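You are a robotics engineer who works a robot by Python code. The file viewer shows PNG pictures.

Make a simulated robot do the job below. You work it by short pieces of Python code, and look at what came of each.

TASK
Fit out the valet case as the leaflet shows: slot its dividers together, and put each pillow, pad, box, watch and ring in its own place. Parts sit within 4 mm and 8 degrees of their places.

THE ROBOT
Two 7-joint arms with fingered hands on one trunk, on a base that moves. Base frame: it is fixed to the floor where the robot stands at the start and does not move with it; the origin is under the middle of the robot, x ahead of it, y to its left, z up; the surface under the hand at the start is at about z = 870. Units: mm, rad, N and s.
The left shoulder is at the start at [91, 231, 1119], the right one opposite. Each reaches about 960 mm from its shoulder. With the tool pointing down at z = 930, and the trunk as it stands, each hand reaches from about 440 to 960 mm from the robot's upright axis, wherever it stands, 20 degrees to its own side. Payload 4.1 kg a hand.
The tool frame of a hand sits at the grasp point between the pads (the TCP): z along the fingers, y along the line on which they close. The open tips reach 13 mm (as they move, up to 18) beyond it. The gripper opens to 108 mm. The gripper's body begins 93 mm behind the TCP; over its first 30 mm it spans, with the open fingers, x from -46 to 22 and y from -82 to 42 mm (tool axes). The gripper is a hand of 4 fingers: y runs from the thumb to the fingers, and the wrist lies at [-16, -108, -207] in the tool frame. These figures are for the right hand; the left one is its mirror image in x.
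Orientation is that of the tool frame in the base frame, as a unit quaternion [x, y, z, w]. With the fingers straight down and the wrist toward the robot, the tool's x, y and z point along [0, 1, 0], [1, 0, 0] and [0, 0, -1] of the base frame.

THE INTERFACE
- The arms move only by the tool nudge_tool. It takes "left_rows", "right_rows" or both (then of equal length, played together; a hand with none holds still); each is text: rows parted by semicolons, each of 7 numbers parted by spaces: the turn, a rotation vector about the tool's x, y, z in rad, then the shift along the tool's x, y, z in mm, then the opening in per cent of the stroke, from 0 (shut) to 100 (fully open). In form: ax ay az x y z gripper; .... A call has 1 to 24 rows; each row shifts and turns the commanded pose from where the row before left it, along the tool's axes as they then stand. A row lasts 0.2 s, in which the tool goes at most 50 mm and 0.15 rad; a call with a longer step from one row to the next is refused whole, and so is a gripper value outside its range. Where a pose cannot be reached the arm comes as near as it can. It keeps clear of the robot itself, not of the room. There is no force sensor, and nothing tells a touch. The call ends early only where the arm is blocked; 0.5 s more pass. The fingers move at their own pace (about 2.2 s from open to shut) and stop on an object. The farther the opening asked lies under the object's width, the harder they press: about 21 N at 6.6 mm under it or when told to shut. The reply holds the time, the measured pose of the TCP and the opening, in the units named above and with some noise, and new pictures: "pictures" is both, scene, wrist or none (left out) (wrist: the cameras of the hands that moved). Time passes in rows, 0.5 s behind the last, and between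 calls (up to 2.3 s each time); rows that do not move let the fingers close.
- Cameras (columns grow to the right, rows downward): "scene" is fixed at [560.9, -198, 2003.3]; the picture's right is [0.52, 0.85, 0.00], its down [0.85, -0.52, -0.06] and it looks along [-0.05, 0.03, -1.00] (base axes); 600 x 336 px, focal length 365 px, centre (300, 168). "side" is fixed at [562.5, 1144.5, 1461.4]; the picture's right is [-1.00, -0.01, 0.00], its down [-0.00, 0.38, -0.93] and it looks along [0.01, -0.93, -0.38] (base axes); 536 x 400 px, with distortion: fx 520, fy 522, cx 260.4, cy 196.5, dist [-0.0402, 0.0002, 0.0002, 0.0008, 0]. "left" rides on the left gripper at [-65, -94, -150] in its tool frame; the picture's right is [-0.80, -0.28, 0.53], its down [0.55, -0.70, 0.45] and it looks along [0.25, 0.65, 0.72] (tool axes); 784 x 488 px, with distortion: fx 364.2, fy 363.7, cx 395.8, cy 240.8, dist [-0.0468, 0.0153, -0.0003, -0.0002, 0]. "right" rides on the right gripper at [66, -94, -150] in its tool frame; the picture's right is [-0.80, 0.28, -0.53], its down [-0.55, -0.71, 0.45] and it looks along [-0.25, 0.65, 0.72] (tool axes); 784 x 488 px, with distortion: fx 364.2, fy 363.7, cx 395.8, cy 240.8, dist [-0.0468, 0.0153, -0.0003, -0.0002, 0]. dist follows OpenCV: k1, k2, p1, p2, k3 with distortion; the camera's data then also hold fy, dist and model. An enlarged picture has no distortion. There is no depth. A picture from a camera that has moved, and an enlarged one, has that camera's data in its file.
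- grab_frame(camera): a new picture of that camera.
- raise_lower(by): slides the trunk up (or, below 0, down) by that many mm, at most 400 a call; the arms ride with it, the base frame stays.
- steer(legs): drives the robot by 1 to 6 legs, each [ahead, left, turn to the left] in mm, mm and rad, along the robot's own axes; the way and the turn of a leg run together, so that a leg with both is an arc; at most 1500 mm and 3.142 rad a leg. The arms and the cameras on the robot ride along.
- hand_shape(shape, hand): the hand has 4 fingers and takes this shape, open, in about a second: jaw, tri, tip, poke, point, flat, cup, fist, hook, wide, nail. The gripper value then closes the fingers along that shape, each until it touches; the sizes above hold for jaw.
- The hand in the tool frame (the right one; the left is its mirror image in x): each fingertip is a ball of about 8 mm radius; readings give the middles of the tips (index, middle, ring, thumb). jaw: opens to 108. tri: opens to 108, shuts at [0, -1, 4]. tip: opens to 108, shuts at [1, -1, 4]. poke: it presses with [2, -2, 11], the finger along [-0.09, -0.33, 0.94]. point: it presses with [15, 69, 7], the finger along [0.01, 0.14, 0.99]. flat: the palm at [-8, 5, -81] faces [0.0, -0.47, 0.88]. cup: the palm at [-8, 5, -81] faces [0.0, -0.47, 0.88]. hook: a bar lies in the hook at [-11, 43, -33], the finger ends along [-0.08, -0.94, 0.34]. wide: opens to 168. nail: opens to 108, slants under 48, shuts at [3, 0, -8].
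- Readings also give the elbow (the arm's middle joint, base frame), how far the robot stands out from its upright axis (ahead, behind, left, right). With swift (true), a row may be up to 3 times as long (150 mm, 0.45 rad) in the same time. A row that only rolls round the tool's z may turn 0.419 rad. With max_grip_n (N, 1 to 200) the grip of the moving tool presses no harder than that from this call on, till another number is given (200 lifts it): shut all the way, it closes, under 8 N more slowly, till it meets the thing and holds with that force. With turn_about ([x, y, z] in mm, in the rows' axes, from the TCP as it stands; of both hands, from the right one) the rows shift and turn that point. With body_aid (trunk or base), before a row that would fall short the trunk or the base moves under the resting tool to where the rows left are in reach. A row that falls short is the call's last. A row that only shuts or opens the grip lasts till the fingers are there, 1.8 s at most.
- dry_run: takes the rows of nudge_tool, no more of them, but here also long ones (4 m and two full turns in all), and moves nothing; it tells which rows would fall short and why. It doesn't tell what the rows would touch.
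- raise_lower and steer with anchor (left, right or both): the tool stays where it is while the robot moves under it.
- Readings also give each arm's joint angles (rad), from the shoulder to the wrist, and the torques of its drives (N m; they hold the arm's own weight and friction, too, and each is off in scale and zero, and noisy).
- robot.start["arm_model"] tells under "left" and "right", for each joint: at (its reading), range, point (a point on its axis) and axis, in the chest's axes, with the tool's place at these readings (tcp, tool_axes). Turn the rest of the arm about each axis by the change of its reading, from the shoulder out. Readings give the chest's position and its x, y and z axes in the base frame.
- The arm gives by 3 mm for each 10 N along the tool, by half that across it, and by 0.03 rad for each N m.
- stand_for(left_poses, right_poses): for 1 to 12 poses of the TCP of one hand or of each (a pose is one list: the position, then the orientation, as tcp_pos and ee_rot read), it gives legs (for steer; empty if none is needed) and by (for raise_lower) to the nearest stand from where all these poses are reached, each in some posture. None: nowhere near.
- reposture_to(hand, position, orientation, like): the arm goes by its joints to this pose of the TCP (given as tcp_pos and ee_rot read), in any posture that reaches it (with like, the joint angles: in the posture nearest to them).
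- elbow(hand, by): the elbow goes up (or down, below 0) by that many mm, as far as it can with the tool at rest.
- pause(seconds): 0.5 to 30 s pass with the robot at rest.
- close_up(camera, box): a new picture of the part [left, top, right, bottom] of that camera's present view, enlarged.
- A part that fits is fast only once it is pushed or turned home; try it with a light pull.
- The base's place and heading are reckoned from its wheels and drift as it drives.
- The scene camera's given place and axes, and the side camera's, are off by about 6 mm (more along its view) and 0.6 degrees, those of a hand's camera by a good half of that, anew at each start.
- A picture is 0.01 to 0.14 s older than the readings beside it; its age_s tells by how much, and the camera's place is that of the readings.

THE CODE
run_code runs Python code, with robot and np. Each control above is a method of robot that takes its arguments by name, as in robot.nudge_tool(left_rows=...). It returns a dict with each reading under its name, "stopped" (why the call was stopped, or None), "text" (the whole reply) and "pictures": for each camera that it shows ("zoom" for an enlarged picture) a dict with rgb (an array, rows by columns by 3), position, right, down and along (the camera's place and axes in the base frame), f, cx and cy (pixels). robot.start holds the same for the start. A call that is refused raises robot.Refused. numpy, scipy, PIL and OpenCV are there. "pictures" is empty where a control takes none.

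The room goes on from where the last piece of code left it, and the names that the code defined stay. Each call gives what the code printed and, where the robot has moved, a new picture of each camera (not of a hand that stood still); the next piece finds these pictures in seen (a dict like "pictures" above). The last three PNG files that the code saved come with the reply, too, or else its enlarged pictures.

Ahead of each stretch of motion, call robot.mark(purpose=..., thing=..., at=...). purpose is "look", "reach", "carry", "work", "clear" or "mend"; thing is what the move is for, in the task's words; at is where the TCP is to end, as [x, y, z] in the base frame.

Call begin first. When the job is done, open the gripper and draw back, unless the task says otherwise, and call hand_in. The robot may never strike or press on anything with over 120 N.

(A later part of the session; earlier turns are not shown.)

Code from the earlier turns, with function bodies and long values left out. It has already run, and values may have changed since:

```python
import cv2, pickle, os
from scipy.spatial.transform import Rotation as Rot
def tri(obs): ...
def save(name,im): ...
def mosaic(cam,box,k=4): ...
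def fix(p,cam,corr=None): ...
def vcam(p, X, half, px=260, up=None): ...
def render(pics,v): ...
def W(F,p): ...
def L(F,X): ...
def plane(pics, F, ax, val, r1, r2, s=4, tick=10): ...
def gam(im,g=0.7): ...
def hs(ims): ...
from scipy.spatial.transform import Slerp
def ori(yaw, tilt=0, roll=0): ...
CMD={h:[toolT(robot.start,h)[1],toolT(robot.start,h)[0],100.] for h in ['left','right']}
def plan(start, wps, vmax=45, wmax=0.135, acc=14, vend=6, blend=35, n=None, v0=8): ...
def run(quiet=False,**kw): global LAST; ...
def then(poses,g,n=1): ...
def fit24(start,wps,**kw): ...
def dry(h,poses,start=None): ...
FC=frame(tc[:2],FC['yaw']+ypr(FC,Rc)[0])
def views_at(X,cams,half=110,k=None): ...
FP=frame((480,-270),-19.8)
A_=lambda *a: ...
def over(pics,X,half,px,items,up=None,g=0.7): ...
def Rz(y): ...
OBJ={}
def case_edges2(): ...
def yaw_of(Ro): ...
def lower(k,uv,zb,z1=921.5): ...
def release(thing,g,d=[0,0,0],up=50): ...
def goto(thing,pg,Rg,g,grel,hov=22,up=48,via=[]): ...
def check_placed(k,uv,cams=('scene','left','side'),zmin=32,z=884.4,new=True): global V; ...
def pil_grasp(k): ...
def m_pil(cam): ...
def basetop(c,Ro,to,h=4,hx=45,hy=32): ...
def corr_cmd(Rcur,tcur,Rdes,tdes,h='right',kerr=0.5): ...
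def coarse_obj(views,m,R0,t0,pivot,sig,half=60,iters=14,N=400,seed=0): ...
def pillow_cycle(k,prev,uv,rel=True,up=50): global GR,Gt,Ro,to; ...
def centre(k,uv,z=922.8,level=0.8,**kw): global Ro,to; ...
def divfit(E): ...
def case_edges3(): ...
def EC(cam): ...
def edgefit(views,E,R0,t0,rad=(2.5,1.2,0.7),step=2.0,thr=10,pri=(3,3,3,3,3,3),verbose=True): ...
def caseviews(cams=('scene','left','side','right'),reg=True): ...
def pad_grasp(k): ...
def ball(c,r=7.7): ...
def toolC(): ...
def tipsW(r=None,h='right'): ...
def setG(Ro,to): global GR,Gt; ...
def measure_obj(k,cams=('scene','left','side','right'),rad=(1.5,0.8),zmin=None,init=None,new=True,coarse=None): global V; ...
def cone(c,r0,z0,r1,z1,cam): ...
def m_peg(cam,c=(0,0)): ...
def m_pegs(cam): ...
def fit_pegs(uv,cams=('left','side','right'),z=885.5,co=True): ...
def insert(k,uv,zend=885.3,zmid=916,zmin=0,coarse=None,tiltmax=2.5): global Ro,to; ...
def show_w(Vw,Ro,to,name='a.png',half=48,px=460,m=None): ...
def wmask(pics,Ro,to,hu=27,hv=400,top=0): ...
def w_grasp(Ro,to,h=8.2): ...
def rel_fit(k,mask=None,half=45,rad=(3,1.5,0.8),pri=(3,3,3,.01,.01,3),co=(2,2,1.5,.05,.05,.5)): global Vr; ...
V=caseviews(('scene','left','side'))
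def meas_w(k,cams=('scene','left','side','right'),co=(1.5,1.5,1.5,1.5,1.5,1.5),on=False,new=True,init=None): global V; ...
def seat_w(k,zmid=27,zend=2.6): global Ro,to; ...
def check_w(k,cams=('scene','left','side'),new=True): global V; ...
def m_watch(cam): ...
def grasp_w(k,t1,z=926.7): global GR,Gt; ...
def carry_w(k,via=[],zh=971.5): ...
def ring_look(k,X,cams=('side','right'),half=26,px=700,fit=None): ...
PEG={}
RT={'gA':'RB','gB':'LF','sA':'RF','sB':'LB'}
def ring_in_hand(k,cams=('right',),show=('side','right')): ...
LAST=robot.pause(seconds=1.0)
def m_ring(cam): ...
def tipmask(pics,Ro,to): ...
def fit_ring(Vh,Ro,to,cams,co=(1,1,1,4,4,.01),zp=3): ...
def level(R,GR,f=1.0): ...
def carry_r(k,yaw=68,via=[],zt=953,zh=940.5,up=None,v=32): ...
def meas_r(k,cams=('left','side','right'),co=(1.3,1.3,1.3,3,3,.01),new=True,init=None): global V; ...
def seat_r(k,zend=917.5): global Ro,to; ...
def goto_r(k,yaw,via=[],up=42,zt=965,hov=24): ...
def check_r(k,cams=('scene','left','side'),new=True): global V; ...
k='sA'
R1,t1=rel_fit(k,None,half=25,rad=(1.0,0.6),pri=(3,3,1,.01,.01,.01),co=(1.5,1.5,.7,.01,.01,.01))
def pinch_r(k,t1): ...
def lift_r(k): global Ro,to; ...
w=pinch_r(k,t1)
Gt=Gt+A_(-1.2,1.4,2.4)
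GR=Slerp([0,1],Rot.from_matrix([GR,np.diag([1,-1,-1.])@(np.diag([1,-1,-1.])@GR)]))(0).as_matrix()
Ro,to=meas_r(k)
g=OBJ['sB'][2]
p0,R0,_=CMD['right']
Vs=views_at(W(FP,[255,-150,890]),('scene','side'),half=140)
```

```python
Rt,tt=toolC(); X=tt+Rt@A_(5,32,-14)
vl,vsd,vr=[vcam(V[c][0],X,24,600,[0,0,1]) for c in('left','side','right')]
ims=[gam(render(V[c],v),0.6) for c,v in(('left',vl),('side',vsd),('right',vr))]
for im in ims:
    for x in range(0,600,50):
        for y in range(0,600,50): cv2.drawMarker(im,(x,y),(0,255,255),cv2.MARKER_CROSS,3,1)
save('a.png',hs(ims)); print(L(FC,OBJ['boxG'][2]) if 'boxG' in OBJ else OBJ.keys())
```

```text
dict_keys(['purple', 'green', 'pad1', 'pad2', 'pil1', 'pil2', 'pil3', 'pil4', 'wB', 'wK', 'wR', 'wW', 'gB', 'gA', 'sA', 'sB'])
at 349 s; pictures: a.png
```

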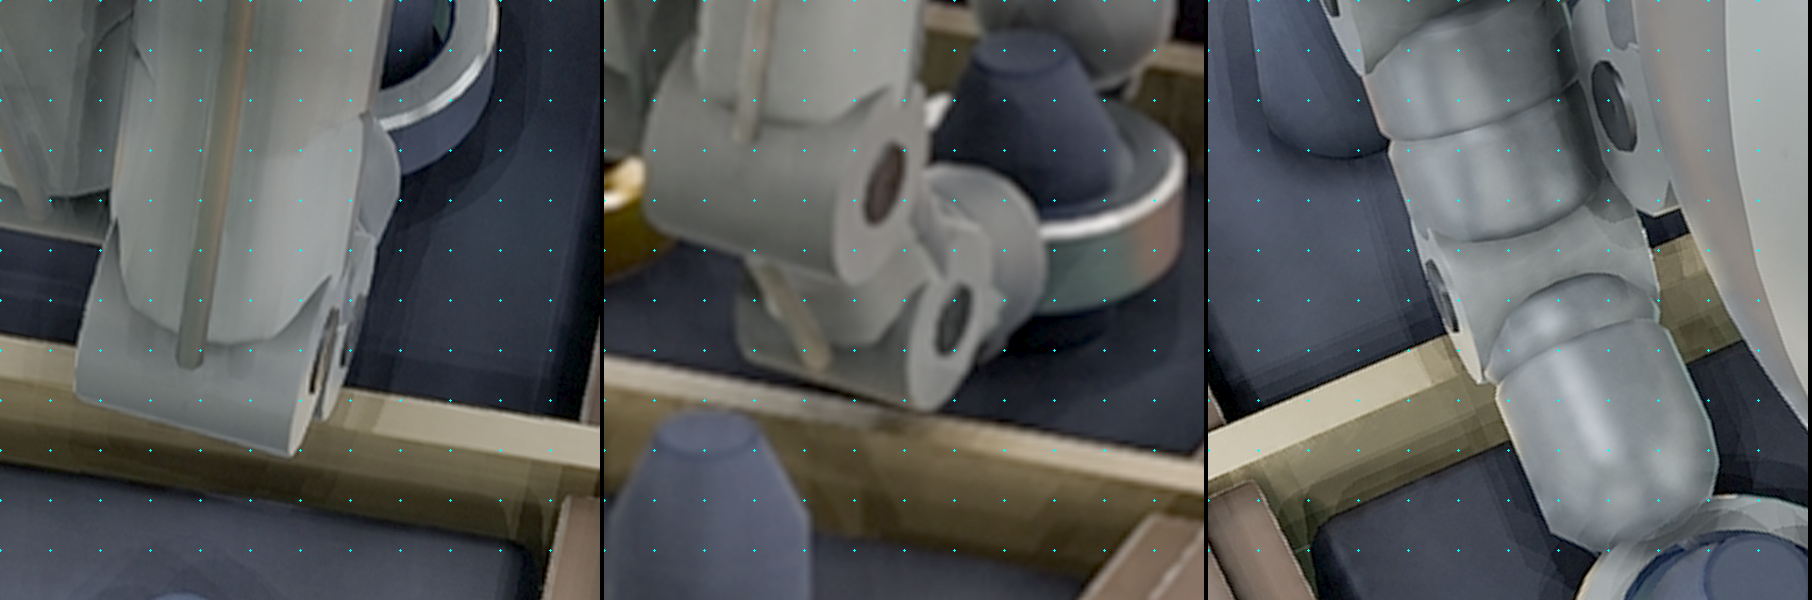

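```python
D,e=tri([(vl,(351,330)),(vsd,(352,320)),(vr,(233,296))]); print('DIP',L(FC,D),Rt.T@(D-tt),e)
P_,e=tri([(vl,(324,350)),(vsd,(280,183))]); print('PIP',L(FC,P_),Rt.T@(P_-tt),e)
print('ring',L(FC,to),'green',L(FC,OBJ['green'][2]),'purple',L(FC,OBJ['purple'][2]))
X2=tt+Rt@A_(3,-36,-20); v2=[vcam(V[c][0],X2,30,600,[0,0,1]) for c in('left','side','right')]
ims=[gam(render(V[c],v),0.6) for c,v in zip(('left','side','right'),v2)]
for im in ims:
    for x in range(0,600,50):
        for y in range(0,600,50): cv2.drawMarker(im,(x,y),(0,255,255),cv2.MARKER_CROSS,3,1)
save('a.png',hs(ims))
```

```text
DIP [-76.75  -1.05 930.31] [  9.91  34.35 -14.51] [0.29078792411693777, 0.46349894922686424, 0.1881940488290024]
PIP [-77.79  16.72 950.77] [ 12.37  47.58 -38.05] [0.21617489736745682, 0.21617489736768578]
ring [-69.14 -36.98 919.24] green [-49.1  107.13 885.4 ] purple [ -48.22 -106.72  885.66]
at 349 s; pictures: a.png
```

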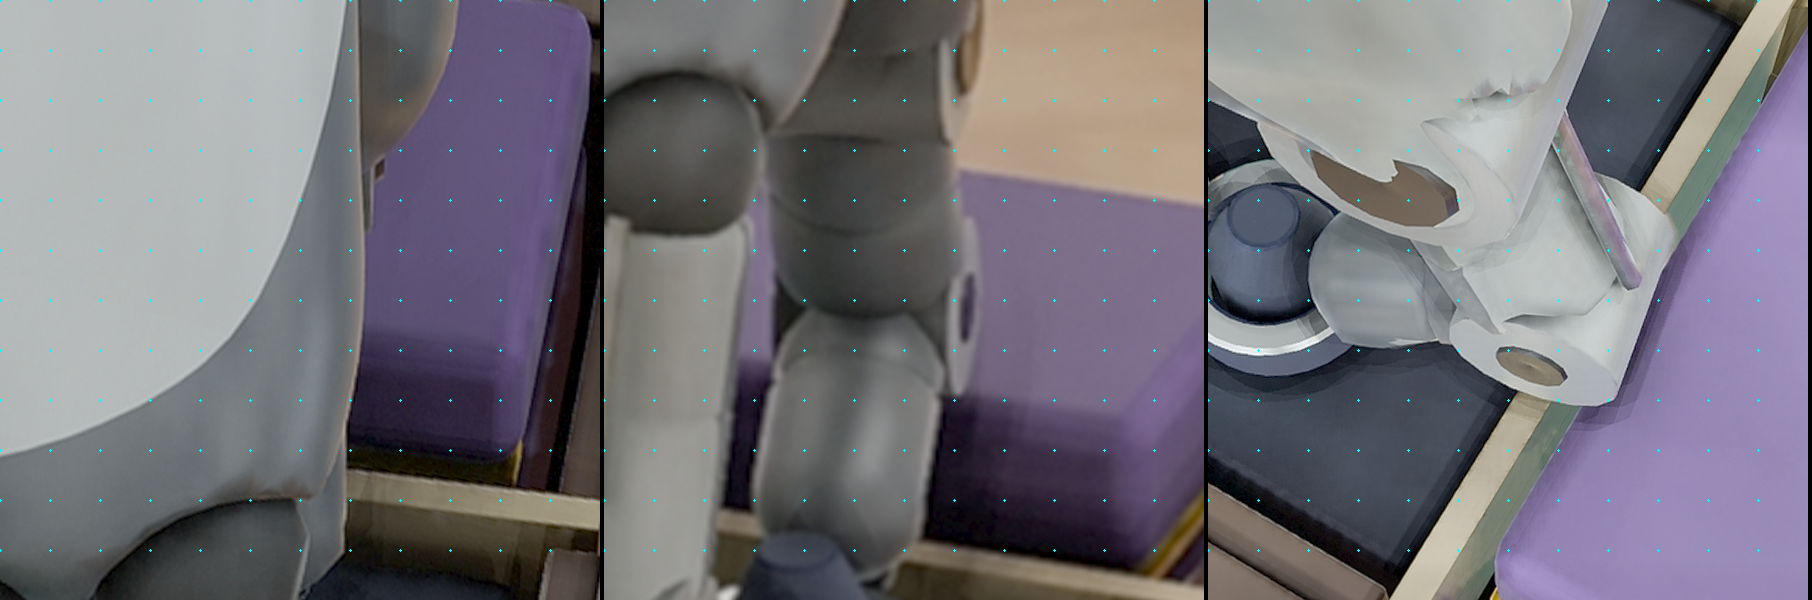

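```python
I_,e=tri([(v2[1],(362,305)),(v2[2],(322,366))]); print('IP',L(FC,I_),Rt.T@(I_-tt),e)
print(L(FC,tipsW()))
```

```text
IP [-73.17 -73.92 947.62] [  7.4  -40.55 -16.73] [0.1978885026135681, 0.19788850261359286]
[[-69.26 -19.55 925.68]
 [-54.43 -27.88 983.25]
 [-36.13 -28.59 990.03]
 [-67.36 -52.97 935.32]]
at 349 s; pictures: none, as the robot has not moved
```

```python
release('ring',30)
k='sB'; goto_r(k,45,via=[(W(FC,[-40,-200,970]),ori(60),33,44)],zt=962,up=40)
check_r('sA')
R1,t1=rel_fit(k,None,half=25,rad=(1.0,0.6),pri=(3,3,1,.01,.01,.01),co=(1.5,1.5,.7,.01,.01,.01))
```

```text
23 every row is in reach
right t 355.6 tcp [ 668.9 -520.1  890.3] err [ 0.45 -0.68 -4.7 ] rot err deg [ 0.3   0.12 -0.03] w 35.8 stopped None
   tips [[1.5, 25.5, -6.9], [-9.2, -4.3, -50.4], [-27.0, -7.8, -60.1], [-0.9, -26.3, -9.7]] q [0.644, 1.023, -0.695, 1.054, 1.785, -0.932, -0.986] elbow [283.9, -532.6, 1213.5] tau [17.4, 16.45, 7.99, 3.57, -0.27, 0.68, 0.02] chest z 1353.8
case moved? [-0.03 -0.01] [0.]
left edgefit [(1208, 0.08)] moved [-0.4  -0.81  1.87 -0.11 -0.16  0.13]
edgefit [(56, 0.24), (61, 0.11), (49, 0.15)] moved [ 1.22  0.41 -0.61 -0.36  0.41  0.  ]
PLACED sA from peg [ 0.97  0.85 28.09] axis [0.14 0.28]
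coarse [ 0.92 -0.89  0.73 -0.    0.    0.  ] 7.0
edgefit [(54, 0.04)] moved [-0.11  0.05  0.17  0.    0.    0.  ]
shift [ 0.8  -0.88  0.9 ] [ 0. -0.  0.] in tool [ 2.09 -1.11 19.37] arm err (tool) [-1.8   0.14  3.73]
at 356 s; pictures: scene, right, side, b.png, a.png
```

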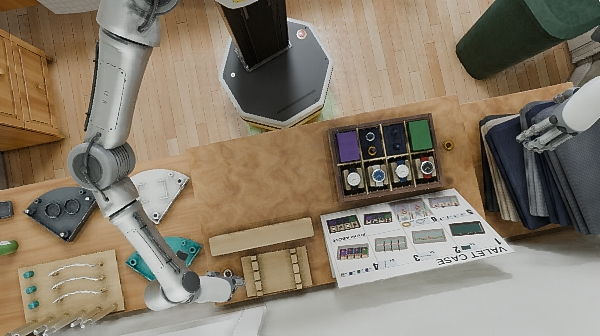

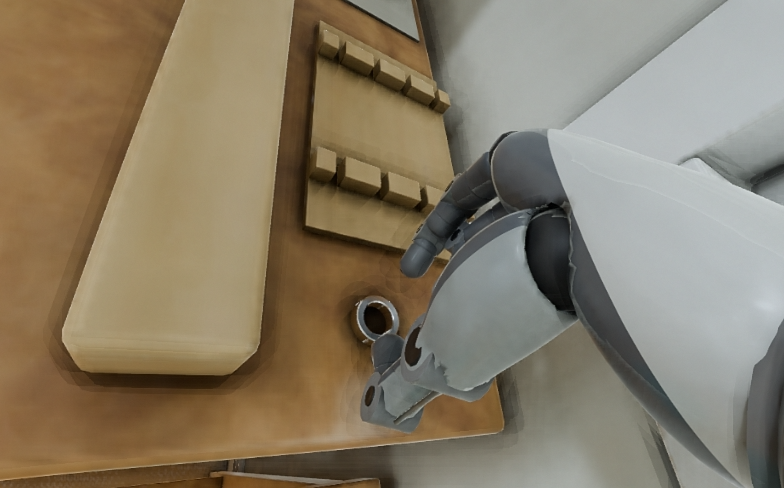

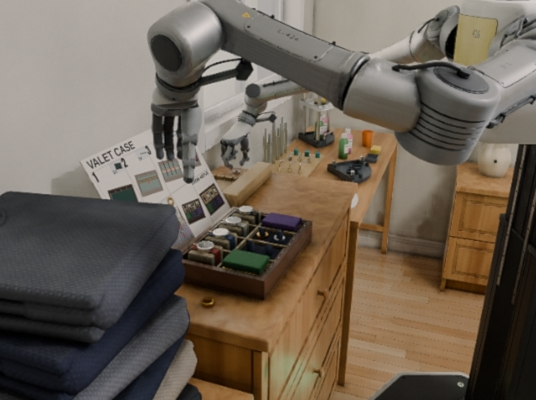

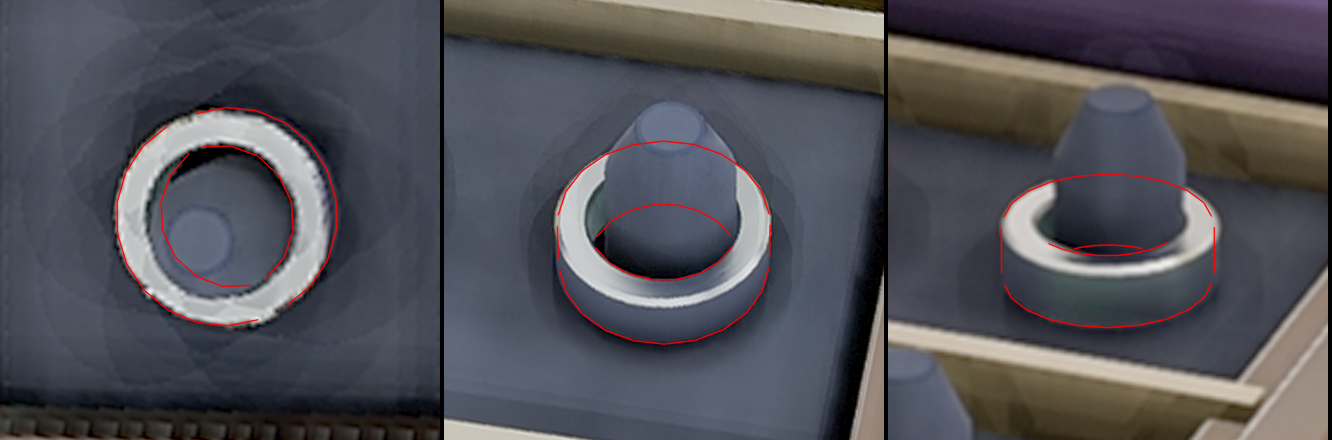

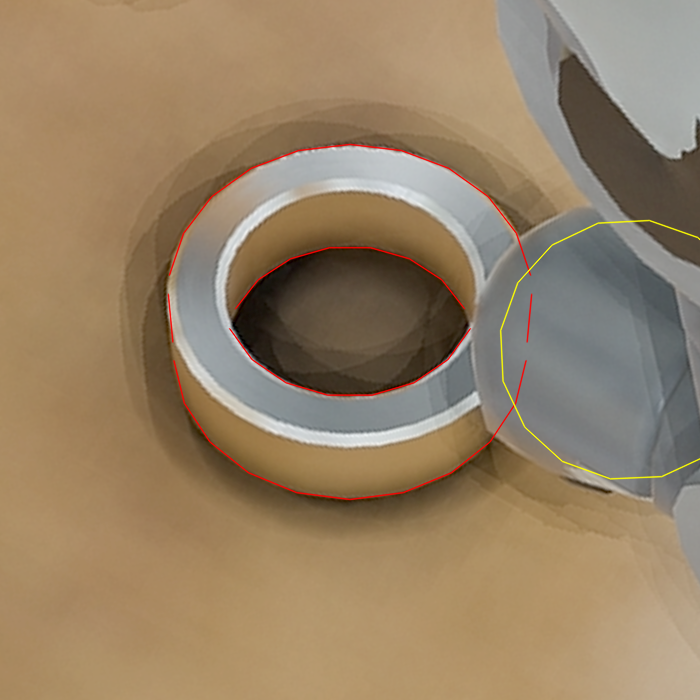

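```python
def pinch_r(k,t1,wz=0.5):
    Rt,tt=toolC(); it=Rt.T@(t1-tt); p0,R0,_=CMD['right']
    pg=p0+R0@A_(0.8*(it[0]-1.5),0.8*(it[1]+0.6),0); pg[2]=wz*(p0[2]-it[2]-0.8)+(1-wz)*872.3; print('pg',pg)
    r=run(right=then(plan(CMD['right'],[(pg,R0,33,9)],acc=4,vend=1.5,v0=4),0),max_grip_n=5)
    sv=OBJ[k][2].copy(); OBJ[k][2]=t1.copy()
    R1,t2=rel_fit(k,tipmask,half=25,rad=(1.0,0.6),pri=(3,3,1,.01,.01,.01),co=(1.5,1.5,.7,.01,.01,.01)); OBJ[k][2]=sv
    setG(R1,t2); return r['right_grip_width']
w=pinch_r(k,t1,0.7)
if 17<w<23 and Gt[2]<1.3: lift_r(k)
```

```text
pg [ 667.82 -519.37  874.07]
right t 358.2 tcp [ 667.4 -519.1  870.9] err [-0.42  0.27 -3.17] rot err deg [ 0.34  0.23 -0.18] w 22.1 stopped None
   tips [[1.3, 17.4, -8.8], [-8.7, -3.7, -56.0], [-27.2, -6.8, -64.5], [0.6, -17.2, -8.4]] q [0.642, 0.979, -0.686, 0.988, 1.784, -0.929, -1.038] elbow [291.7, -521.2, 1200.8] tau [16.07, 15.73, 7.37, 3.48, -0.25, 0.4, -0.01] chest z 1353.8
coarse [-1.36  1.32  0.31  0.    0.   -0.  ] 4.2
edgefit [(32, 0.06)] moved [ 0.17  0.11 -0.26  0.    0.    0.  ]
shift [-1.24  1.49  0.04] [-0.  0.  0.] in tool [ 1.68 -0.16 -2.06] arm err (tool) [-0.02  0.43  4.2 ]
right t 359.4 tcp [ 668.8 -518.2  886.5] err [ 0.98  1.17 -3.57] rot err deg [ 0.34  0.23 -0.18] w 19.2 stopped None
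   tips [[2.1, 17.0, -8.4], [-8.7, -2.8, -61.9], [-27.1, -5.8, -69.1], [0.6, -17.2, -8.4]] q [0.635, 1.012, -0.686, 1.051, 1.775, -0.93, -0.988] elbow [283.8, -530.3, 1208.9] tau [17.47, 16.28, 7.53, 3.85, -0.27, 0.68, -0.02] chest z 1353.7
coarse [-1.46 -1.02 -1.54  8.37 -6.98  0.  ] 4.2
edgefit [(61, 0.04)] moved [ 0.8   0.18 -0.97  1.02 -0.53  0.  ]
coarse [-0.12  0.06  0.   -0.54 -0.92  0.  ] 4.0
edgefit [(63, 0.03)] moved [ 0.18  0.01 -0.2   1.58  1.    0.  ]
in tool [1.81 0.03 0.56] axis in tool [  2.92 -11.12]
at 359 s; pictures: scene, right, side, a.png
```

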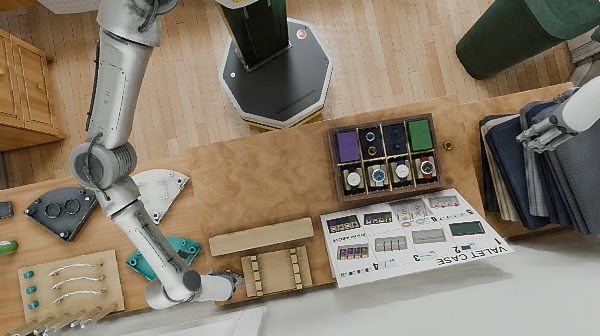

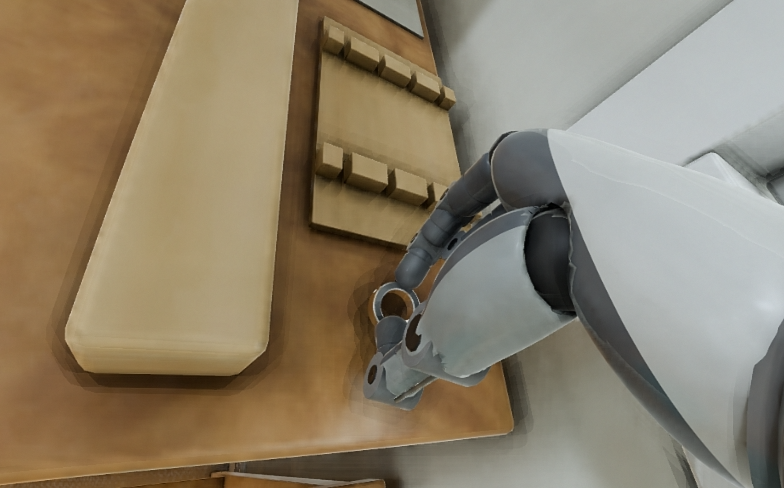

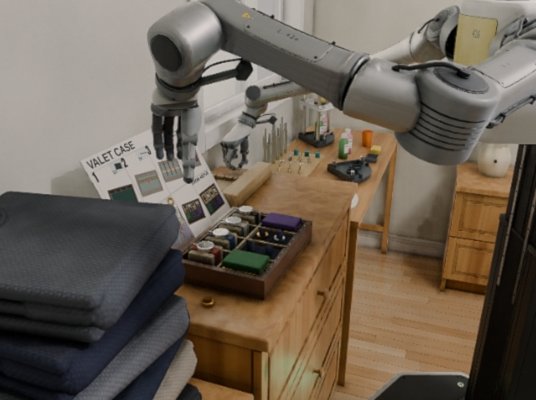

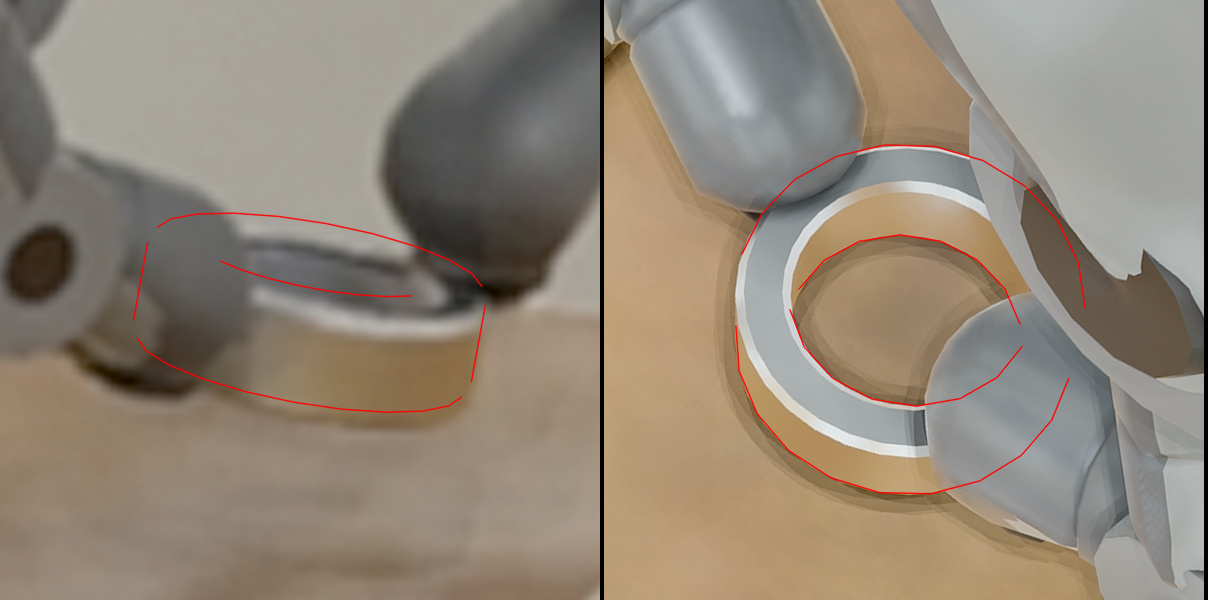

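```python
Gt=Gt+A_(-0.7,1.2,2.3)
def carry_r(k,yaw=68,via=[],zt=953,zh=940.5,up=None,v=32):
    pk=PEG[RT[k]]; RH=level(ori(yaw),GR); pH=np.r_[pk[:2],zh]-RH@Gt; p0,R0,_=CMD['right']
    robot.mark(purpose='carry',thing='ring',at=(pH+[0,0,917-zh]).tolist())
    via=[(p,Slerp([0,1],Rot.from_matrix([R0,RH]))(f).as_matrix(),0,v) for p,f in via]
    pr=fit24(CMD['right'],[(np.r_[p0[:2],up or pH[2]+zt-zh+3],R0,0,18)]+via+[(pH+[0,0,zt-zh],RH,0,v),(pH,RH,0,7)],acc=6,vend=2,v0=5,blend=[35]+[60]*len(via)+[12])
    d=dry('right',pr+[[pH-[0,0,26],RH,0]]); print(len(pr),d); assert 'every row' in d
    run(right=pr)
carry_r(k,yaw=22,via=[(W(FC,[-5,-195,964]),0.7)],zt=955,up=958,v=42); Ro,to=meas_r(k)
```

```text
24 every row is in reach
right t 365.4 tcp [598.3 108.  942.1] err [-1.6  -1.37 -1.38] rot err deg [0.08 0.4  0.03] w 16.3 stopped None
   tips [[2.6, 17.7, -6.6], [-8.4, -4.2, -58.7], [-27.0, -6.8, -65.8], [0.6, -17.3, -8.5]] q [0.897, 0.216, -1.115, 1.581, 0.555, -1.393, 1.004] elbow [392.9, -246.4, 1126.9] tau [19.45, -0.38, 7.92, 6.26, -1.17, 0.59, 0.02] chest z 1352.0
left edgefit [(1020, 0.11)] moved [ 1.55 -1.35  0.91 -0.13 -0.39  0.21]
right edgefit [(636, 0.08)] moved [ 0.26  1.31  1.19  0.09  0.23 -0.08]
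coarse [ -0.45  -1.14  -3.88 -13.84  -3.87   0.  ] 12.7
edgefit [(86, 0.09), (71, 0.1), (69, 0.11)] moved [ 0.15 -0.2  -0.21  1.32  1.67  0.  ]
sB from peg [ -0.04  -2.75 935.34] axis [ 2.75 13.86] in tool [-0.22 -0.08  7.06] [11.08  0.43] arm err [ 0.73 -0.47 -1.24]
at 365 s; pictures: scene, right, side, a.png
```

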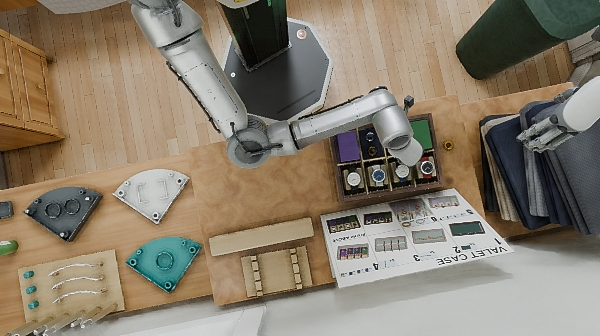

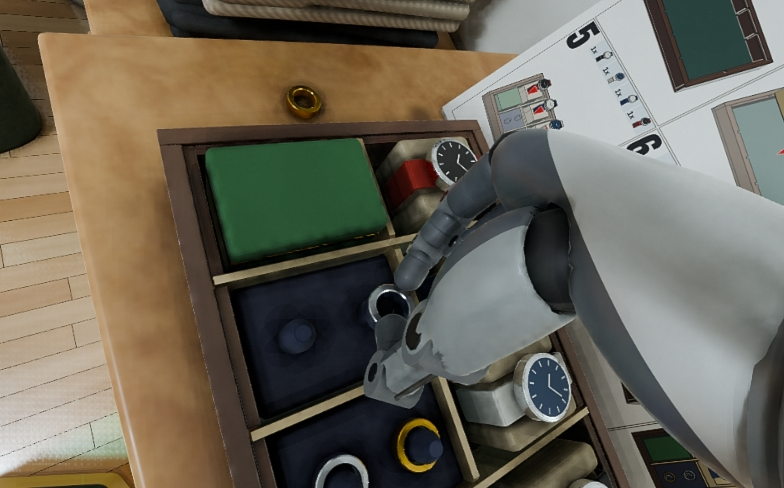

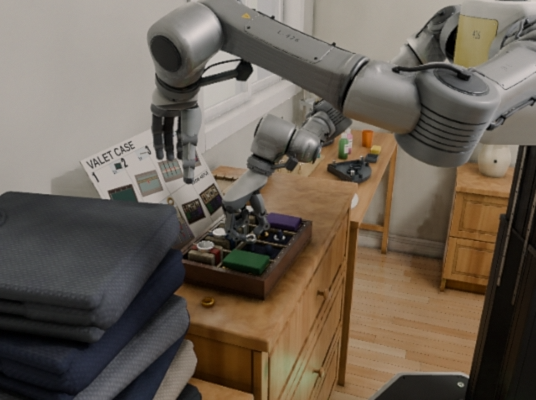

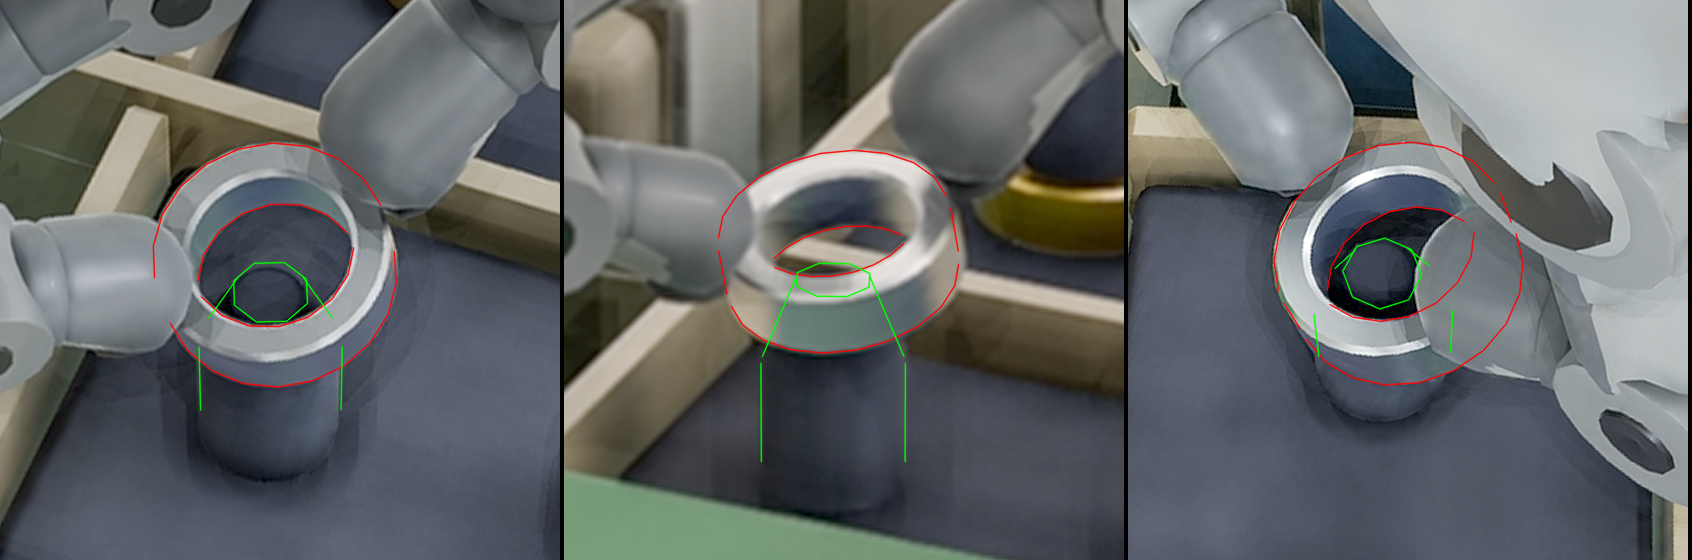

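```python
pk=PEG[RT[k]]; p0,R0,_=CMD['right']; Rt,tt=toolC(); Q=level(Rt,GR,0.9)@Rt.T; rv=Rot.from_matrix(Q).as_rotvec()
c0=to+Ro@A_(0,0,4); c1=np.r_[pk[:2],931+4]; rows=[]
for f,fz in((0.2,0.15),(0.5,0.35),(0.8,0.65),(1,1)):
    Qf=Rot.from_rotvec(rv*f).as_matrix(); c=c0+(c1-c0)*A_(min(1,f*1.5),min(1,f*1.5),fz); rows.append([Qf@(p0-c0)+c,Qf@R0,0])
print(dry('right',rows+[[rows[-1][0]-[0,0,15],rows[-1][1],0]]))
run(right=rows); Ro,to=meas_r(k)
```

```text
every row is in reach
right t 366.7 tcp [599.5 110.2 938.9] err [-0.4  -0.08 -0.36] rot err deg [0.01 0.23 0.29] w 16.3 stopped None
   tips [[2.6, 17.7, -6.6], [-8.4, -4.2, -58.7], [-27.0, -6.8, -65.8], [0.6, -17.3, -8.5]] q [0.771, 0.278, -1.101, 1.679, 0.379, -1.194, 1.045] elbow [361.9, -281.2, 1091.9] tau [18.21, -1.38, 7.48, 7.57, -1.16, 0.86, 0.01] chest z 1352.0
left edgefit [(1069, 0.11)] moved [ 1.66 -1.31  0.9  -0.15 -0.4   0.23]
right edgefit [(506, 0.07)] moved [-0.51  1.58  0.67  0.06  0.15  0.04]
coarse [ 0.44 -0.    1.05 -0.51 -1.59  0.  ] 15.4
edgefit [(78, 0.06), (72, 0.09), (71, 0.06)] moved [ 0.05 -0.05 -0.1   1.06  0.67  0.  ]
sB from peg [ -0.52   0.07 932.15] axis [-0.54  1.96] in tool [-0.63  0.15  6.  ] [12.02  0.36] arm err [-0.32  0.21 -1.09]
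at 367 s; pictures: scene, right, side, a.png
```

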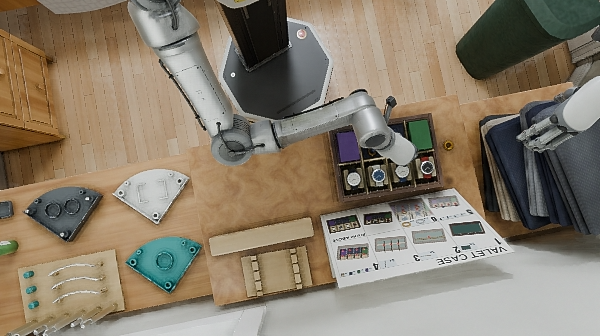

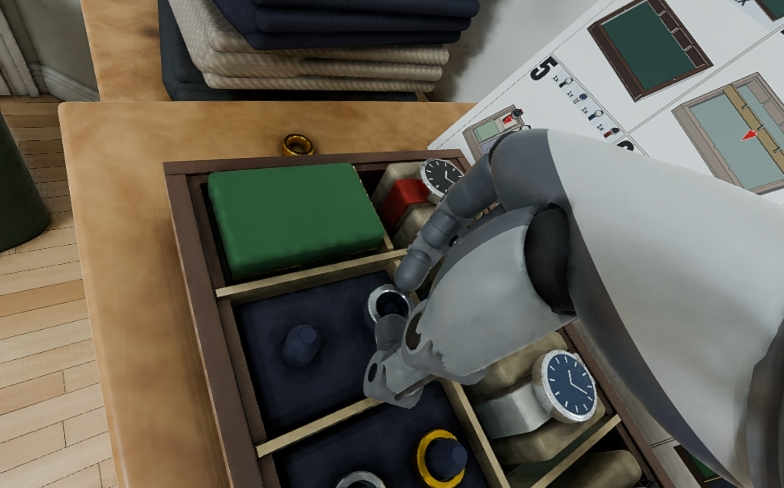

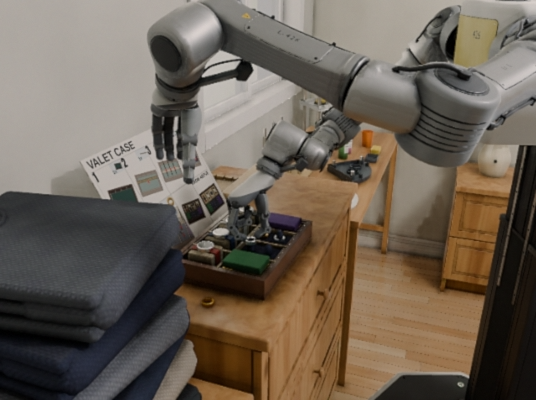

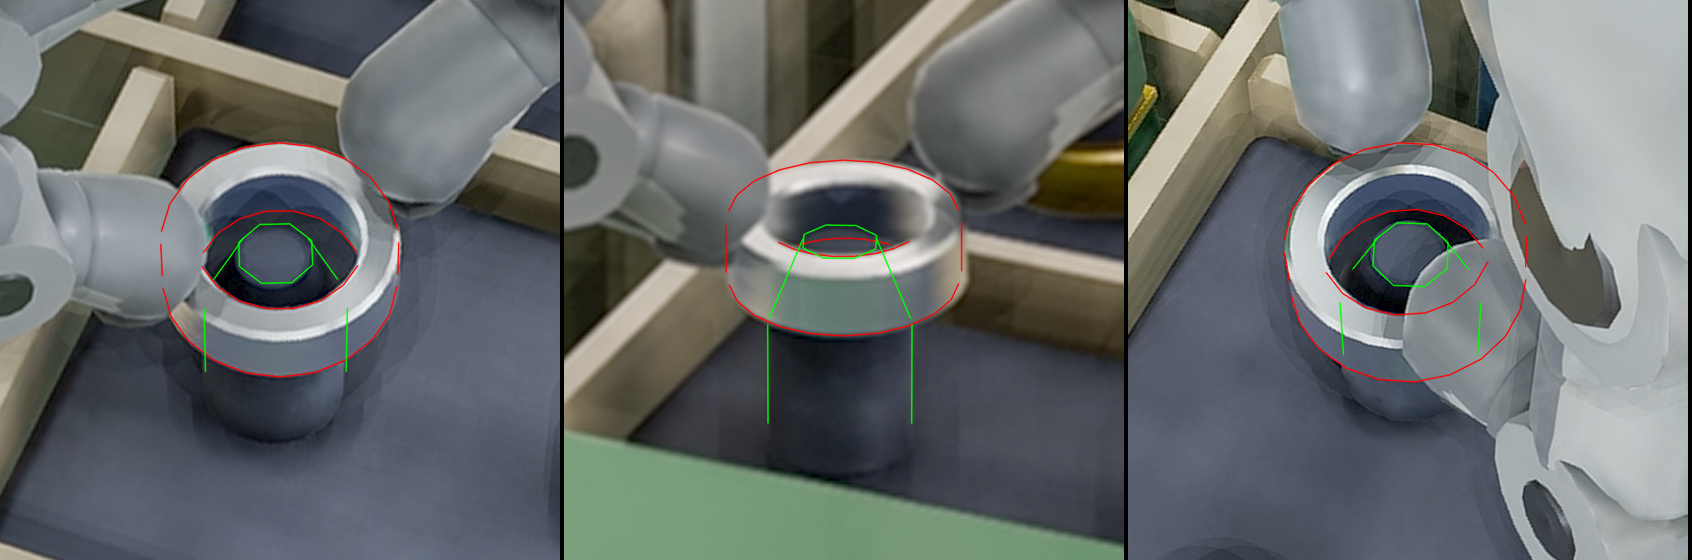

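```python
seat_r(k,916.5)
print(CMD['left'][0],yaw_of(CMD['left'][1]) if False else '',LAST['left_joint angles'],LAST['left_elbow'],LAST['left_tcp_pos'])
g=OBJ['gB'][2]; pk=PEG['LF']; pl,Rl,_=CMD['left']
for y in(-10,-22,-35,-50):
    R=ori(y)
    for y2 in(-45,-68,-112):
        R2=ori(y2,-11)
        print(y,y2,dry('left',[[np.r_[g[:2],1100],R,33],[np.r_[g[:2],871],R,33],[np.r_[g[:2],960],R,33],[np.r_[pk[:2],955],R2,33],[np.r_[pk[:2],918],R2,33]]))
```

```text
right t 368.2 tcp [599.2 110.6 921.5] err [-1.09  0.54 -2.11] rot err deg [0.11 0.17 0.28] w 16.3 stopped None
   tips [[2.6, 17.7, -6.6], [-8.4, -4.2, -58.7], [-27.0, -6.8, -65.8], [0.6, -17.3, -8.5]] q [0.749, 0.271, -1.112, 1.648, 0.356, -1.157, 1.04] elbow [355.2, -278.0, 1088.4] tau [18.15, -0.8, 7.49, 7.74, -1.21, 0.81, 0.03] chest z 1352.0
left edgefit [(1021, 0.15)] moved [ 1.65 -1.35  0.96 -0.14 -0.4   0.23]
right edgefit [(480, 0.07)] moved [ 1.58  1.89  0.35 -0.01  0.18  0.17]
coarse [-1.37 -1.76  0.59 -1.64 -2.93  0.  ] 9.5
edgefit [(73, 0.07), (56, 0.11), (49, 0.04)] moved [ 0.14  0.06 -0.13  1.46 -0.19  0.  ]
sB from peg [ -1.08  -0.47 914.45] axis [-2.52  3.59] in tool [-0.28 -1.88  5.58] [14.57  0.24] arm err [ 0.29  0.99 -3.64]
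[ 701.5  344.1 1190.7]  [1.03, 1.1, -0.623, 1.475, 1.794, -1.384, -0.658] [339.9, 523.5, 1324.5] [701.3, 343.8, 1192.3]
-10 -45 every row is in reach
-10 -68 every row is in reach
-10 -112 every row is in reach
-22 -45 every row is in reach
-22 -68 every row is in reach
-22 -112 every row is in reach
-35 -45 every row is in reach
-35 -68 every row is in reach
-35 -112 every row is in reach
-50 -45 every row is in reach
-50 -68 every row is in reach
-50 -112 every row is in reach
at 368 s; pictures: scene, right, side, a.png
```

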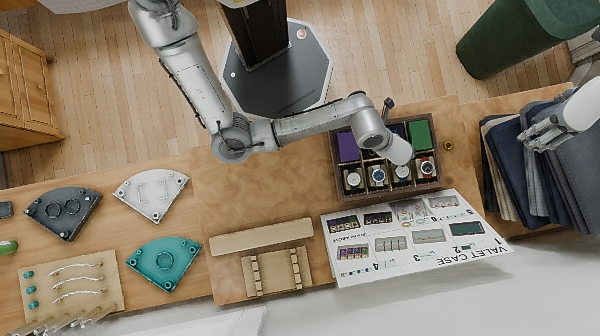

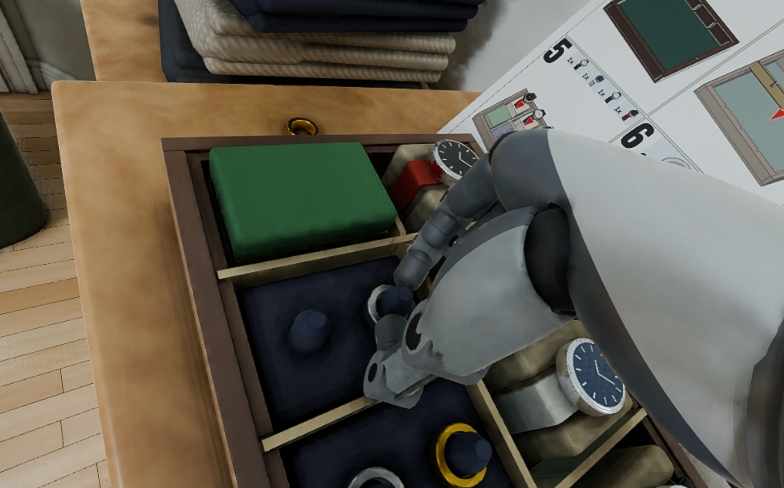

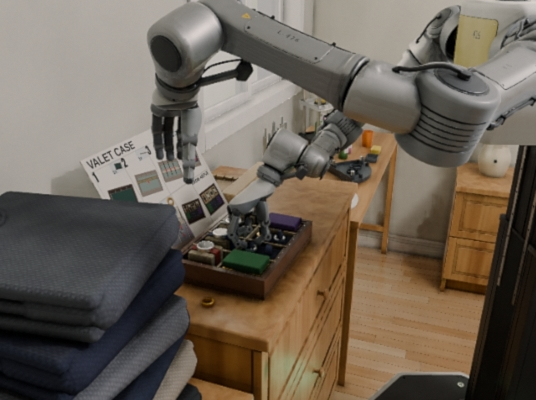

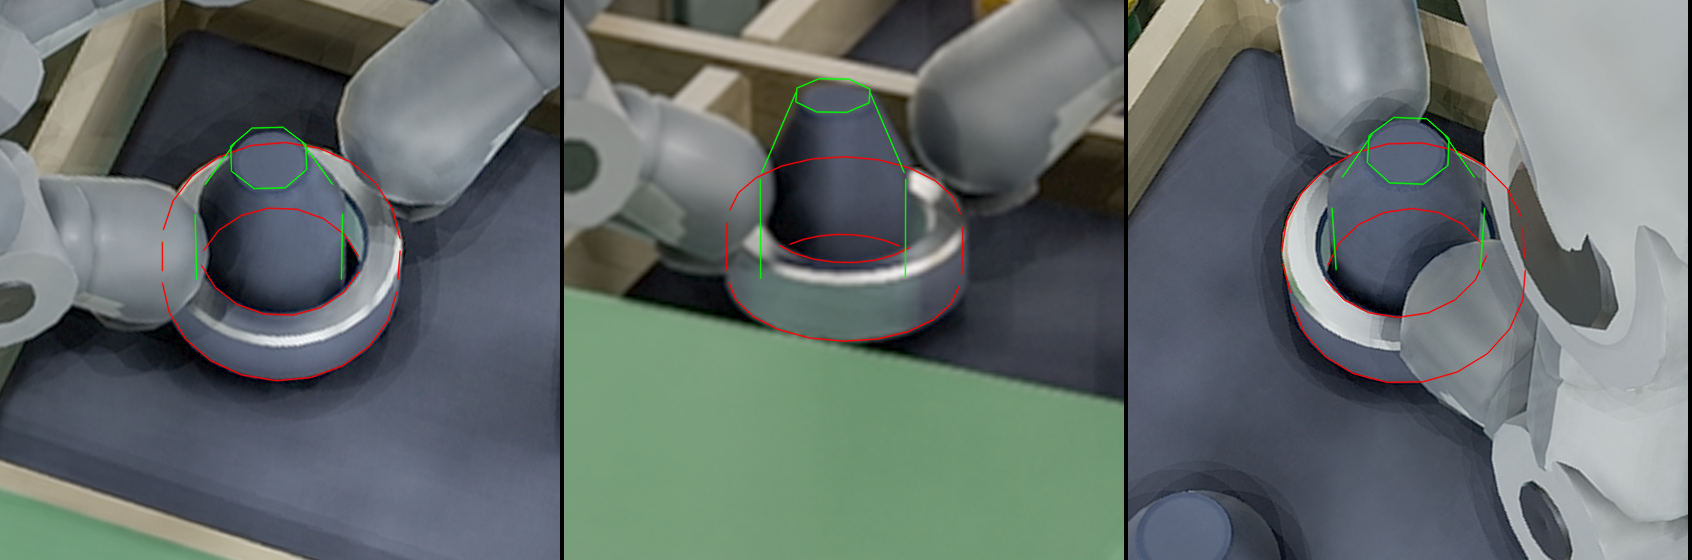

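```python
release('ring',30)
Vb={c:fix(mosaic(c,bx,kk),c) for c,bx,kk in(('scene',[440,70,600,250],4),('right',[100,0,560,150],3),('side',[0,170,260,400],3))}
save('a.png',hs([gam(plane(Vb['scene'],FC,'z',z,(-160,160),(200,380),2.6,tick=20),0.6) for z in(950,1040,1130)]))
save('b.png',hs([gam(plane(Vb['side'],FC,'v',v,(800,1180),(-160,160),1.6,tick=20),0.6) for v in(280,310)]+[gam(plane(Vb['right'],FC,'v',290,(800,1180),(-160,160),1.6,tick=20),0.6)]))
print(L(FC,Vb['scene'][0]['position']),L(FC,Vb['right'][0]['position']),L(FC,Vb['side'][0]['position']))
```

```text
[  52.55 -263.13 1999.54] [-115.2    -5.65 1076.79] [-455.    982.37 1466.95]
at 369 s; pictures: scene, right, side, a.png, b.png
```

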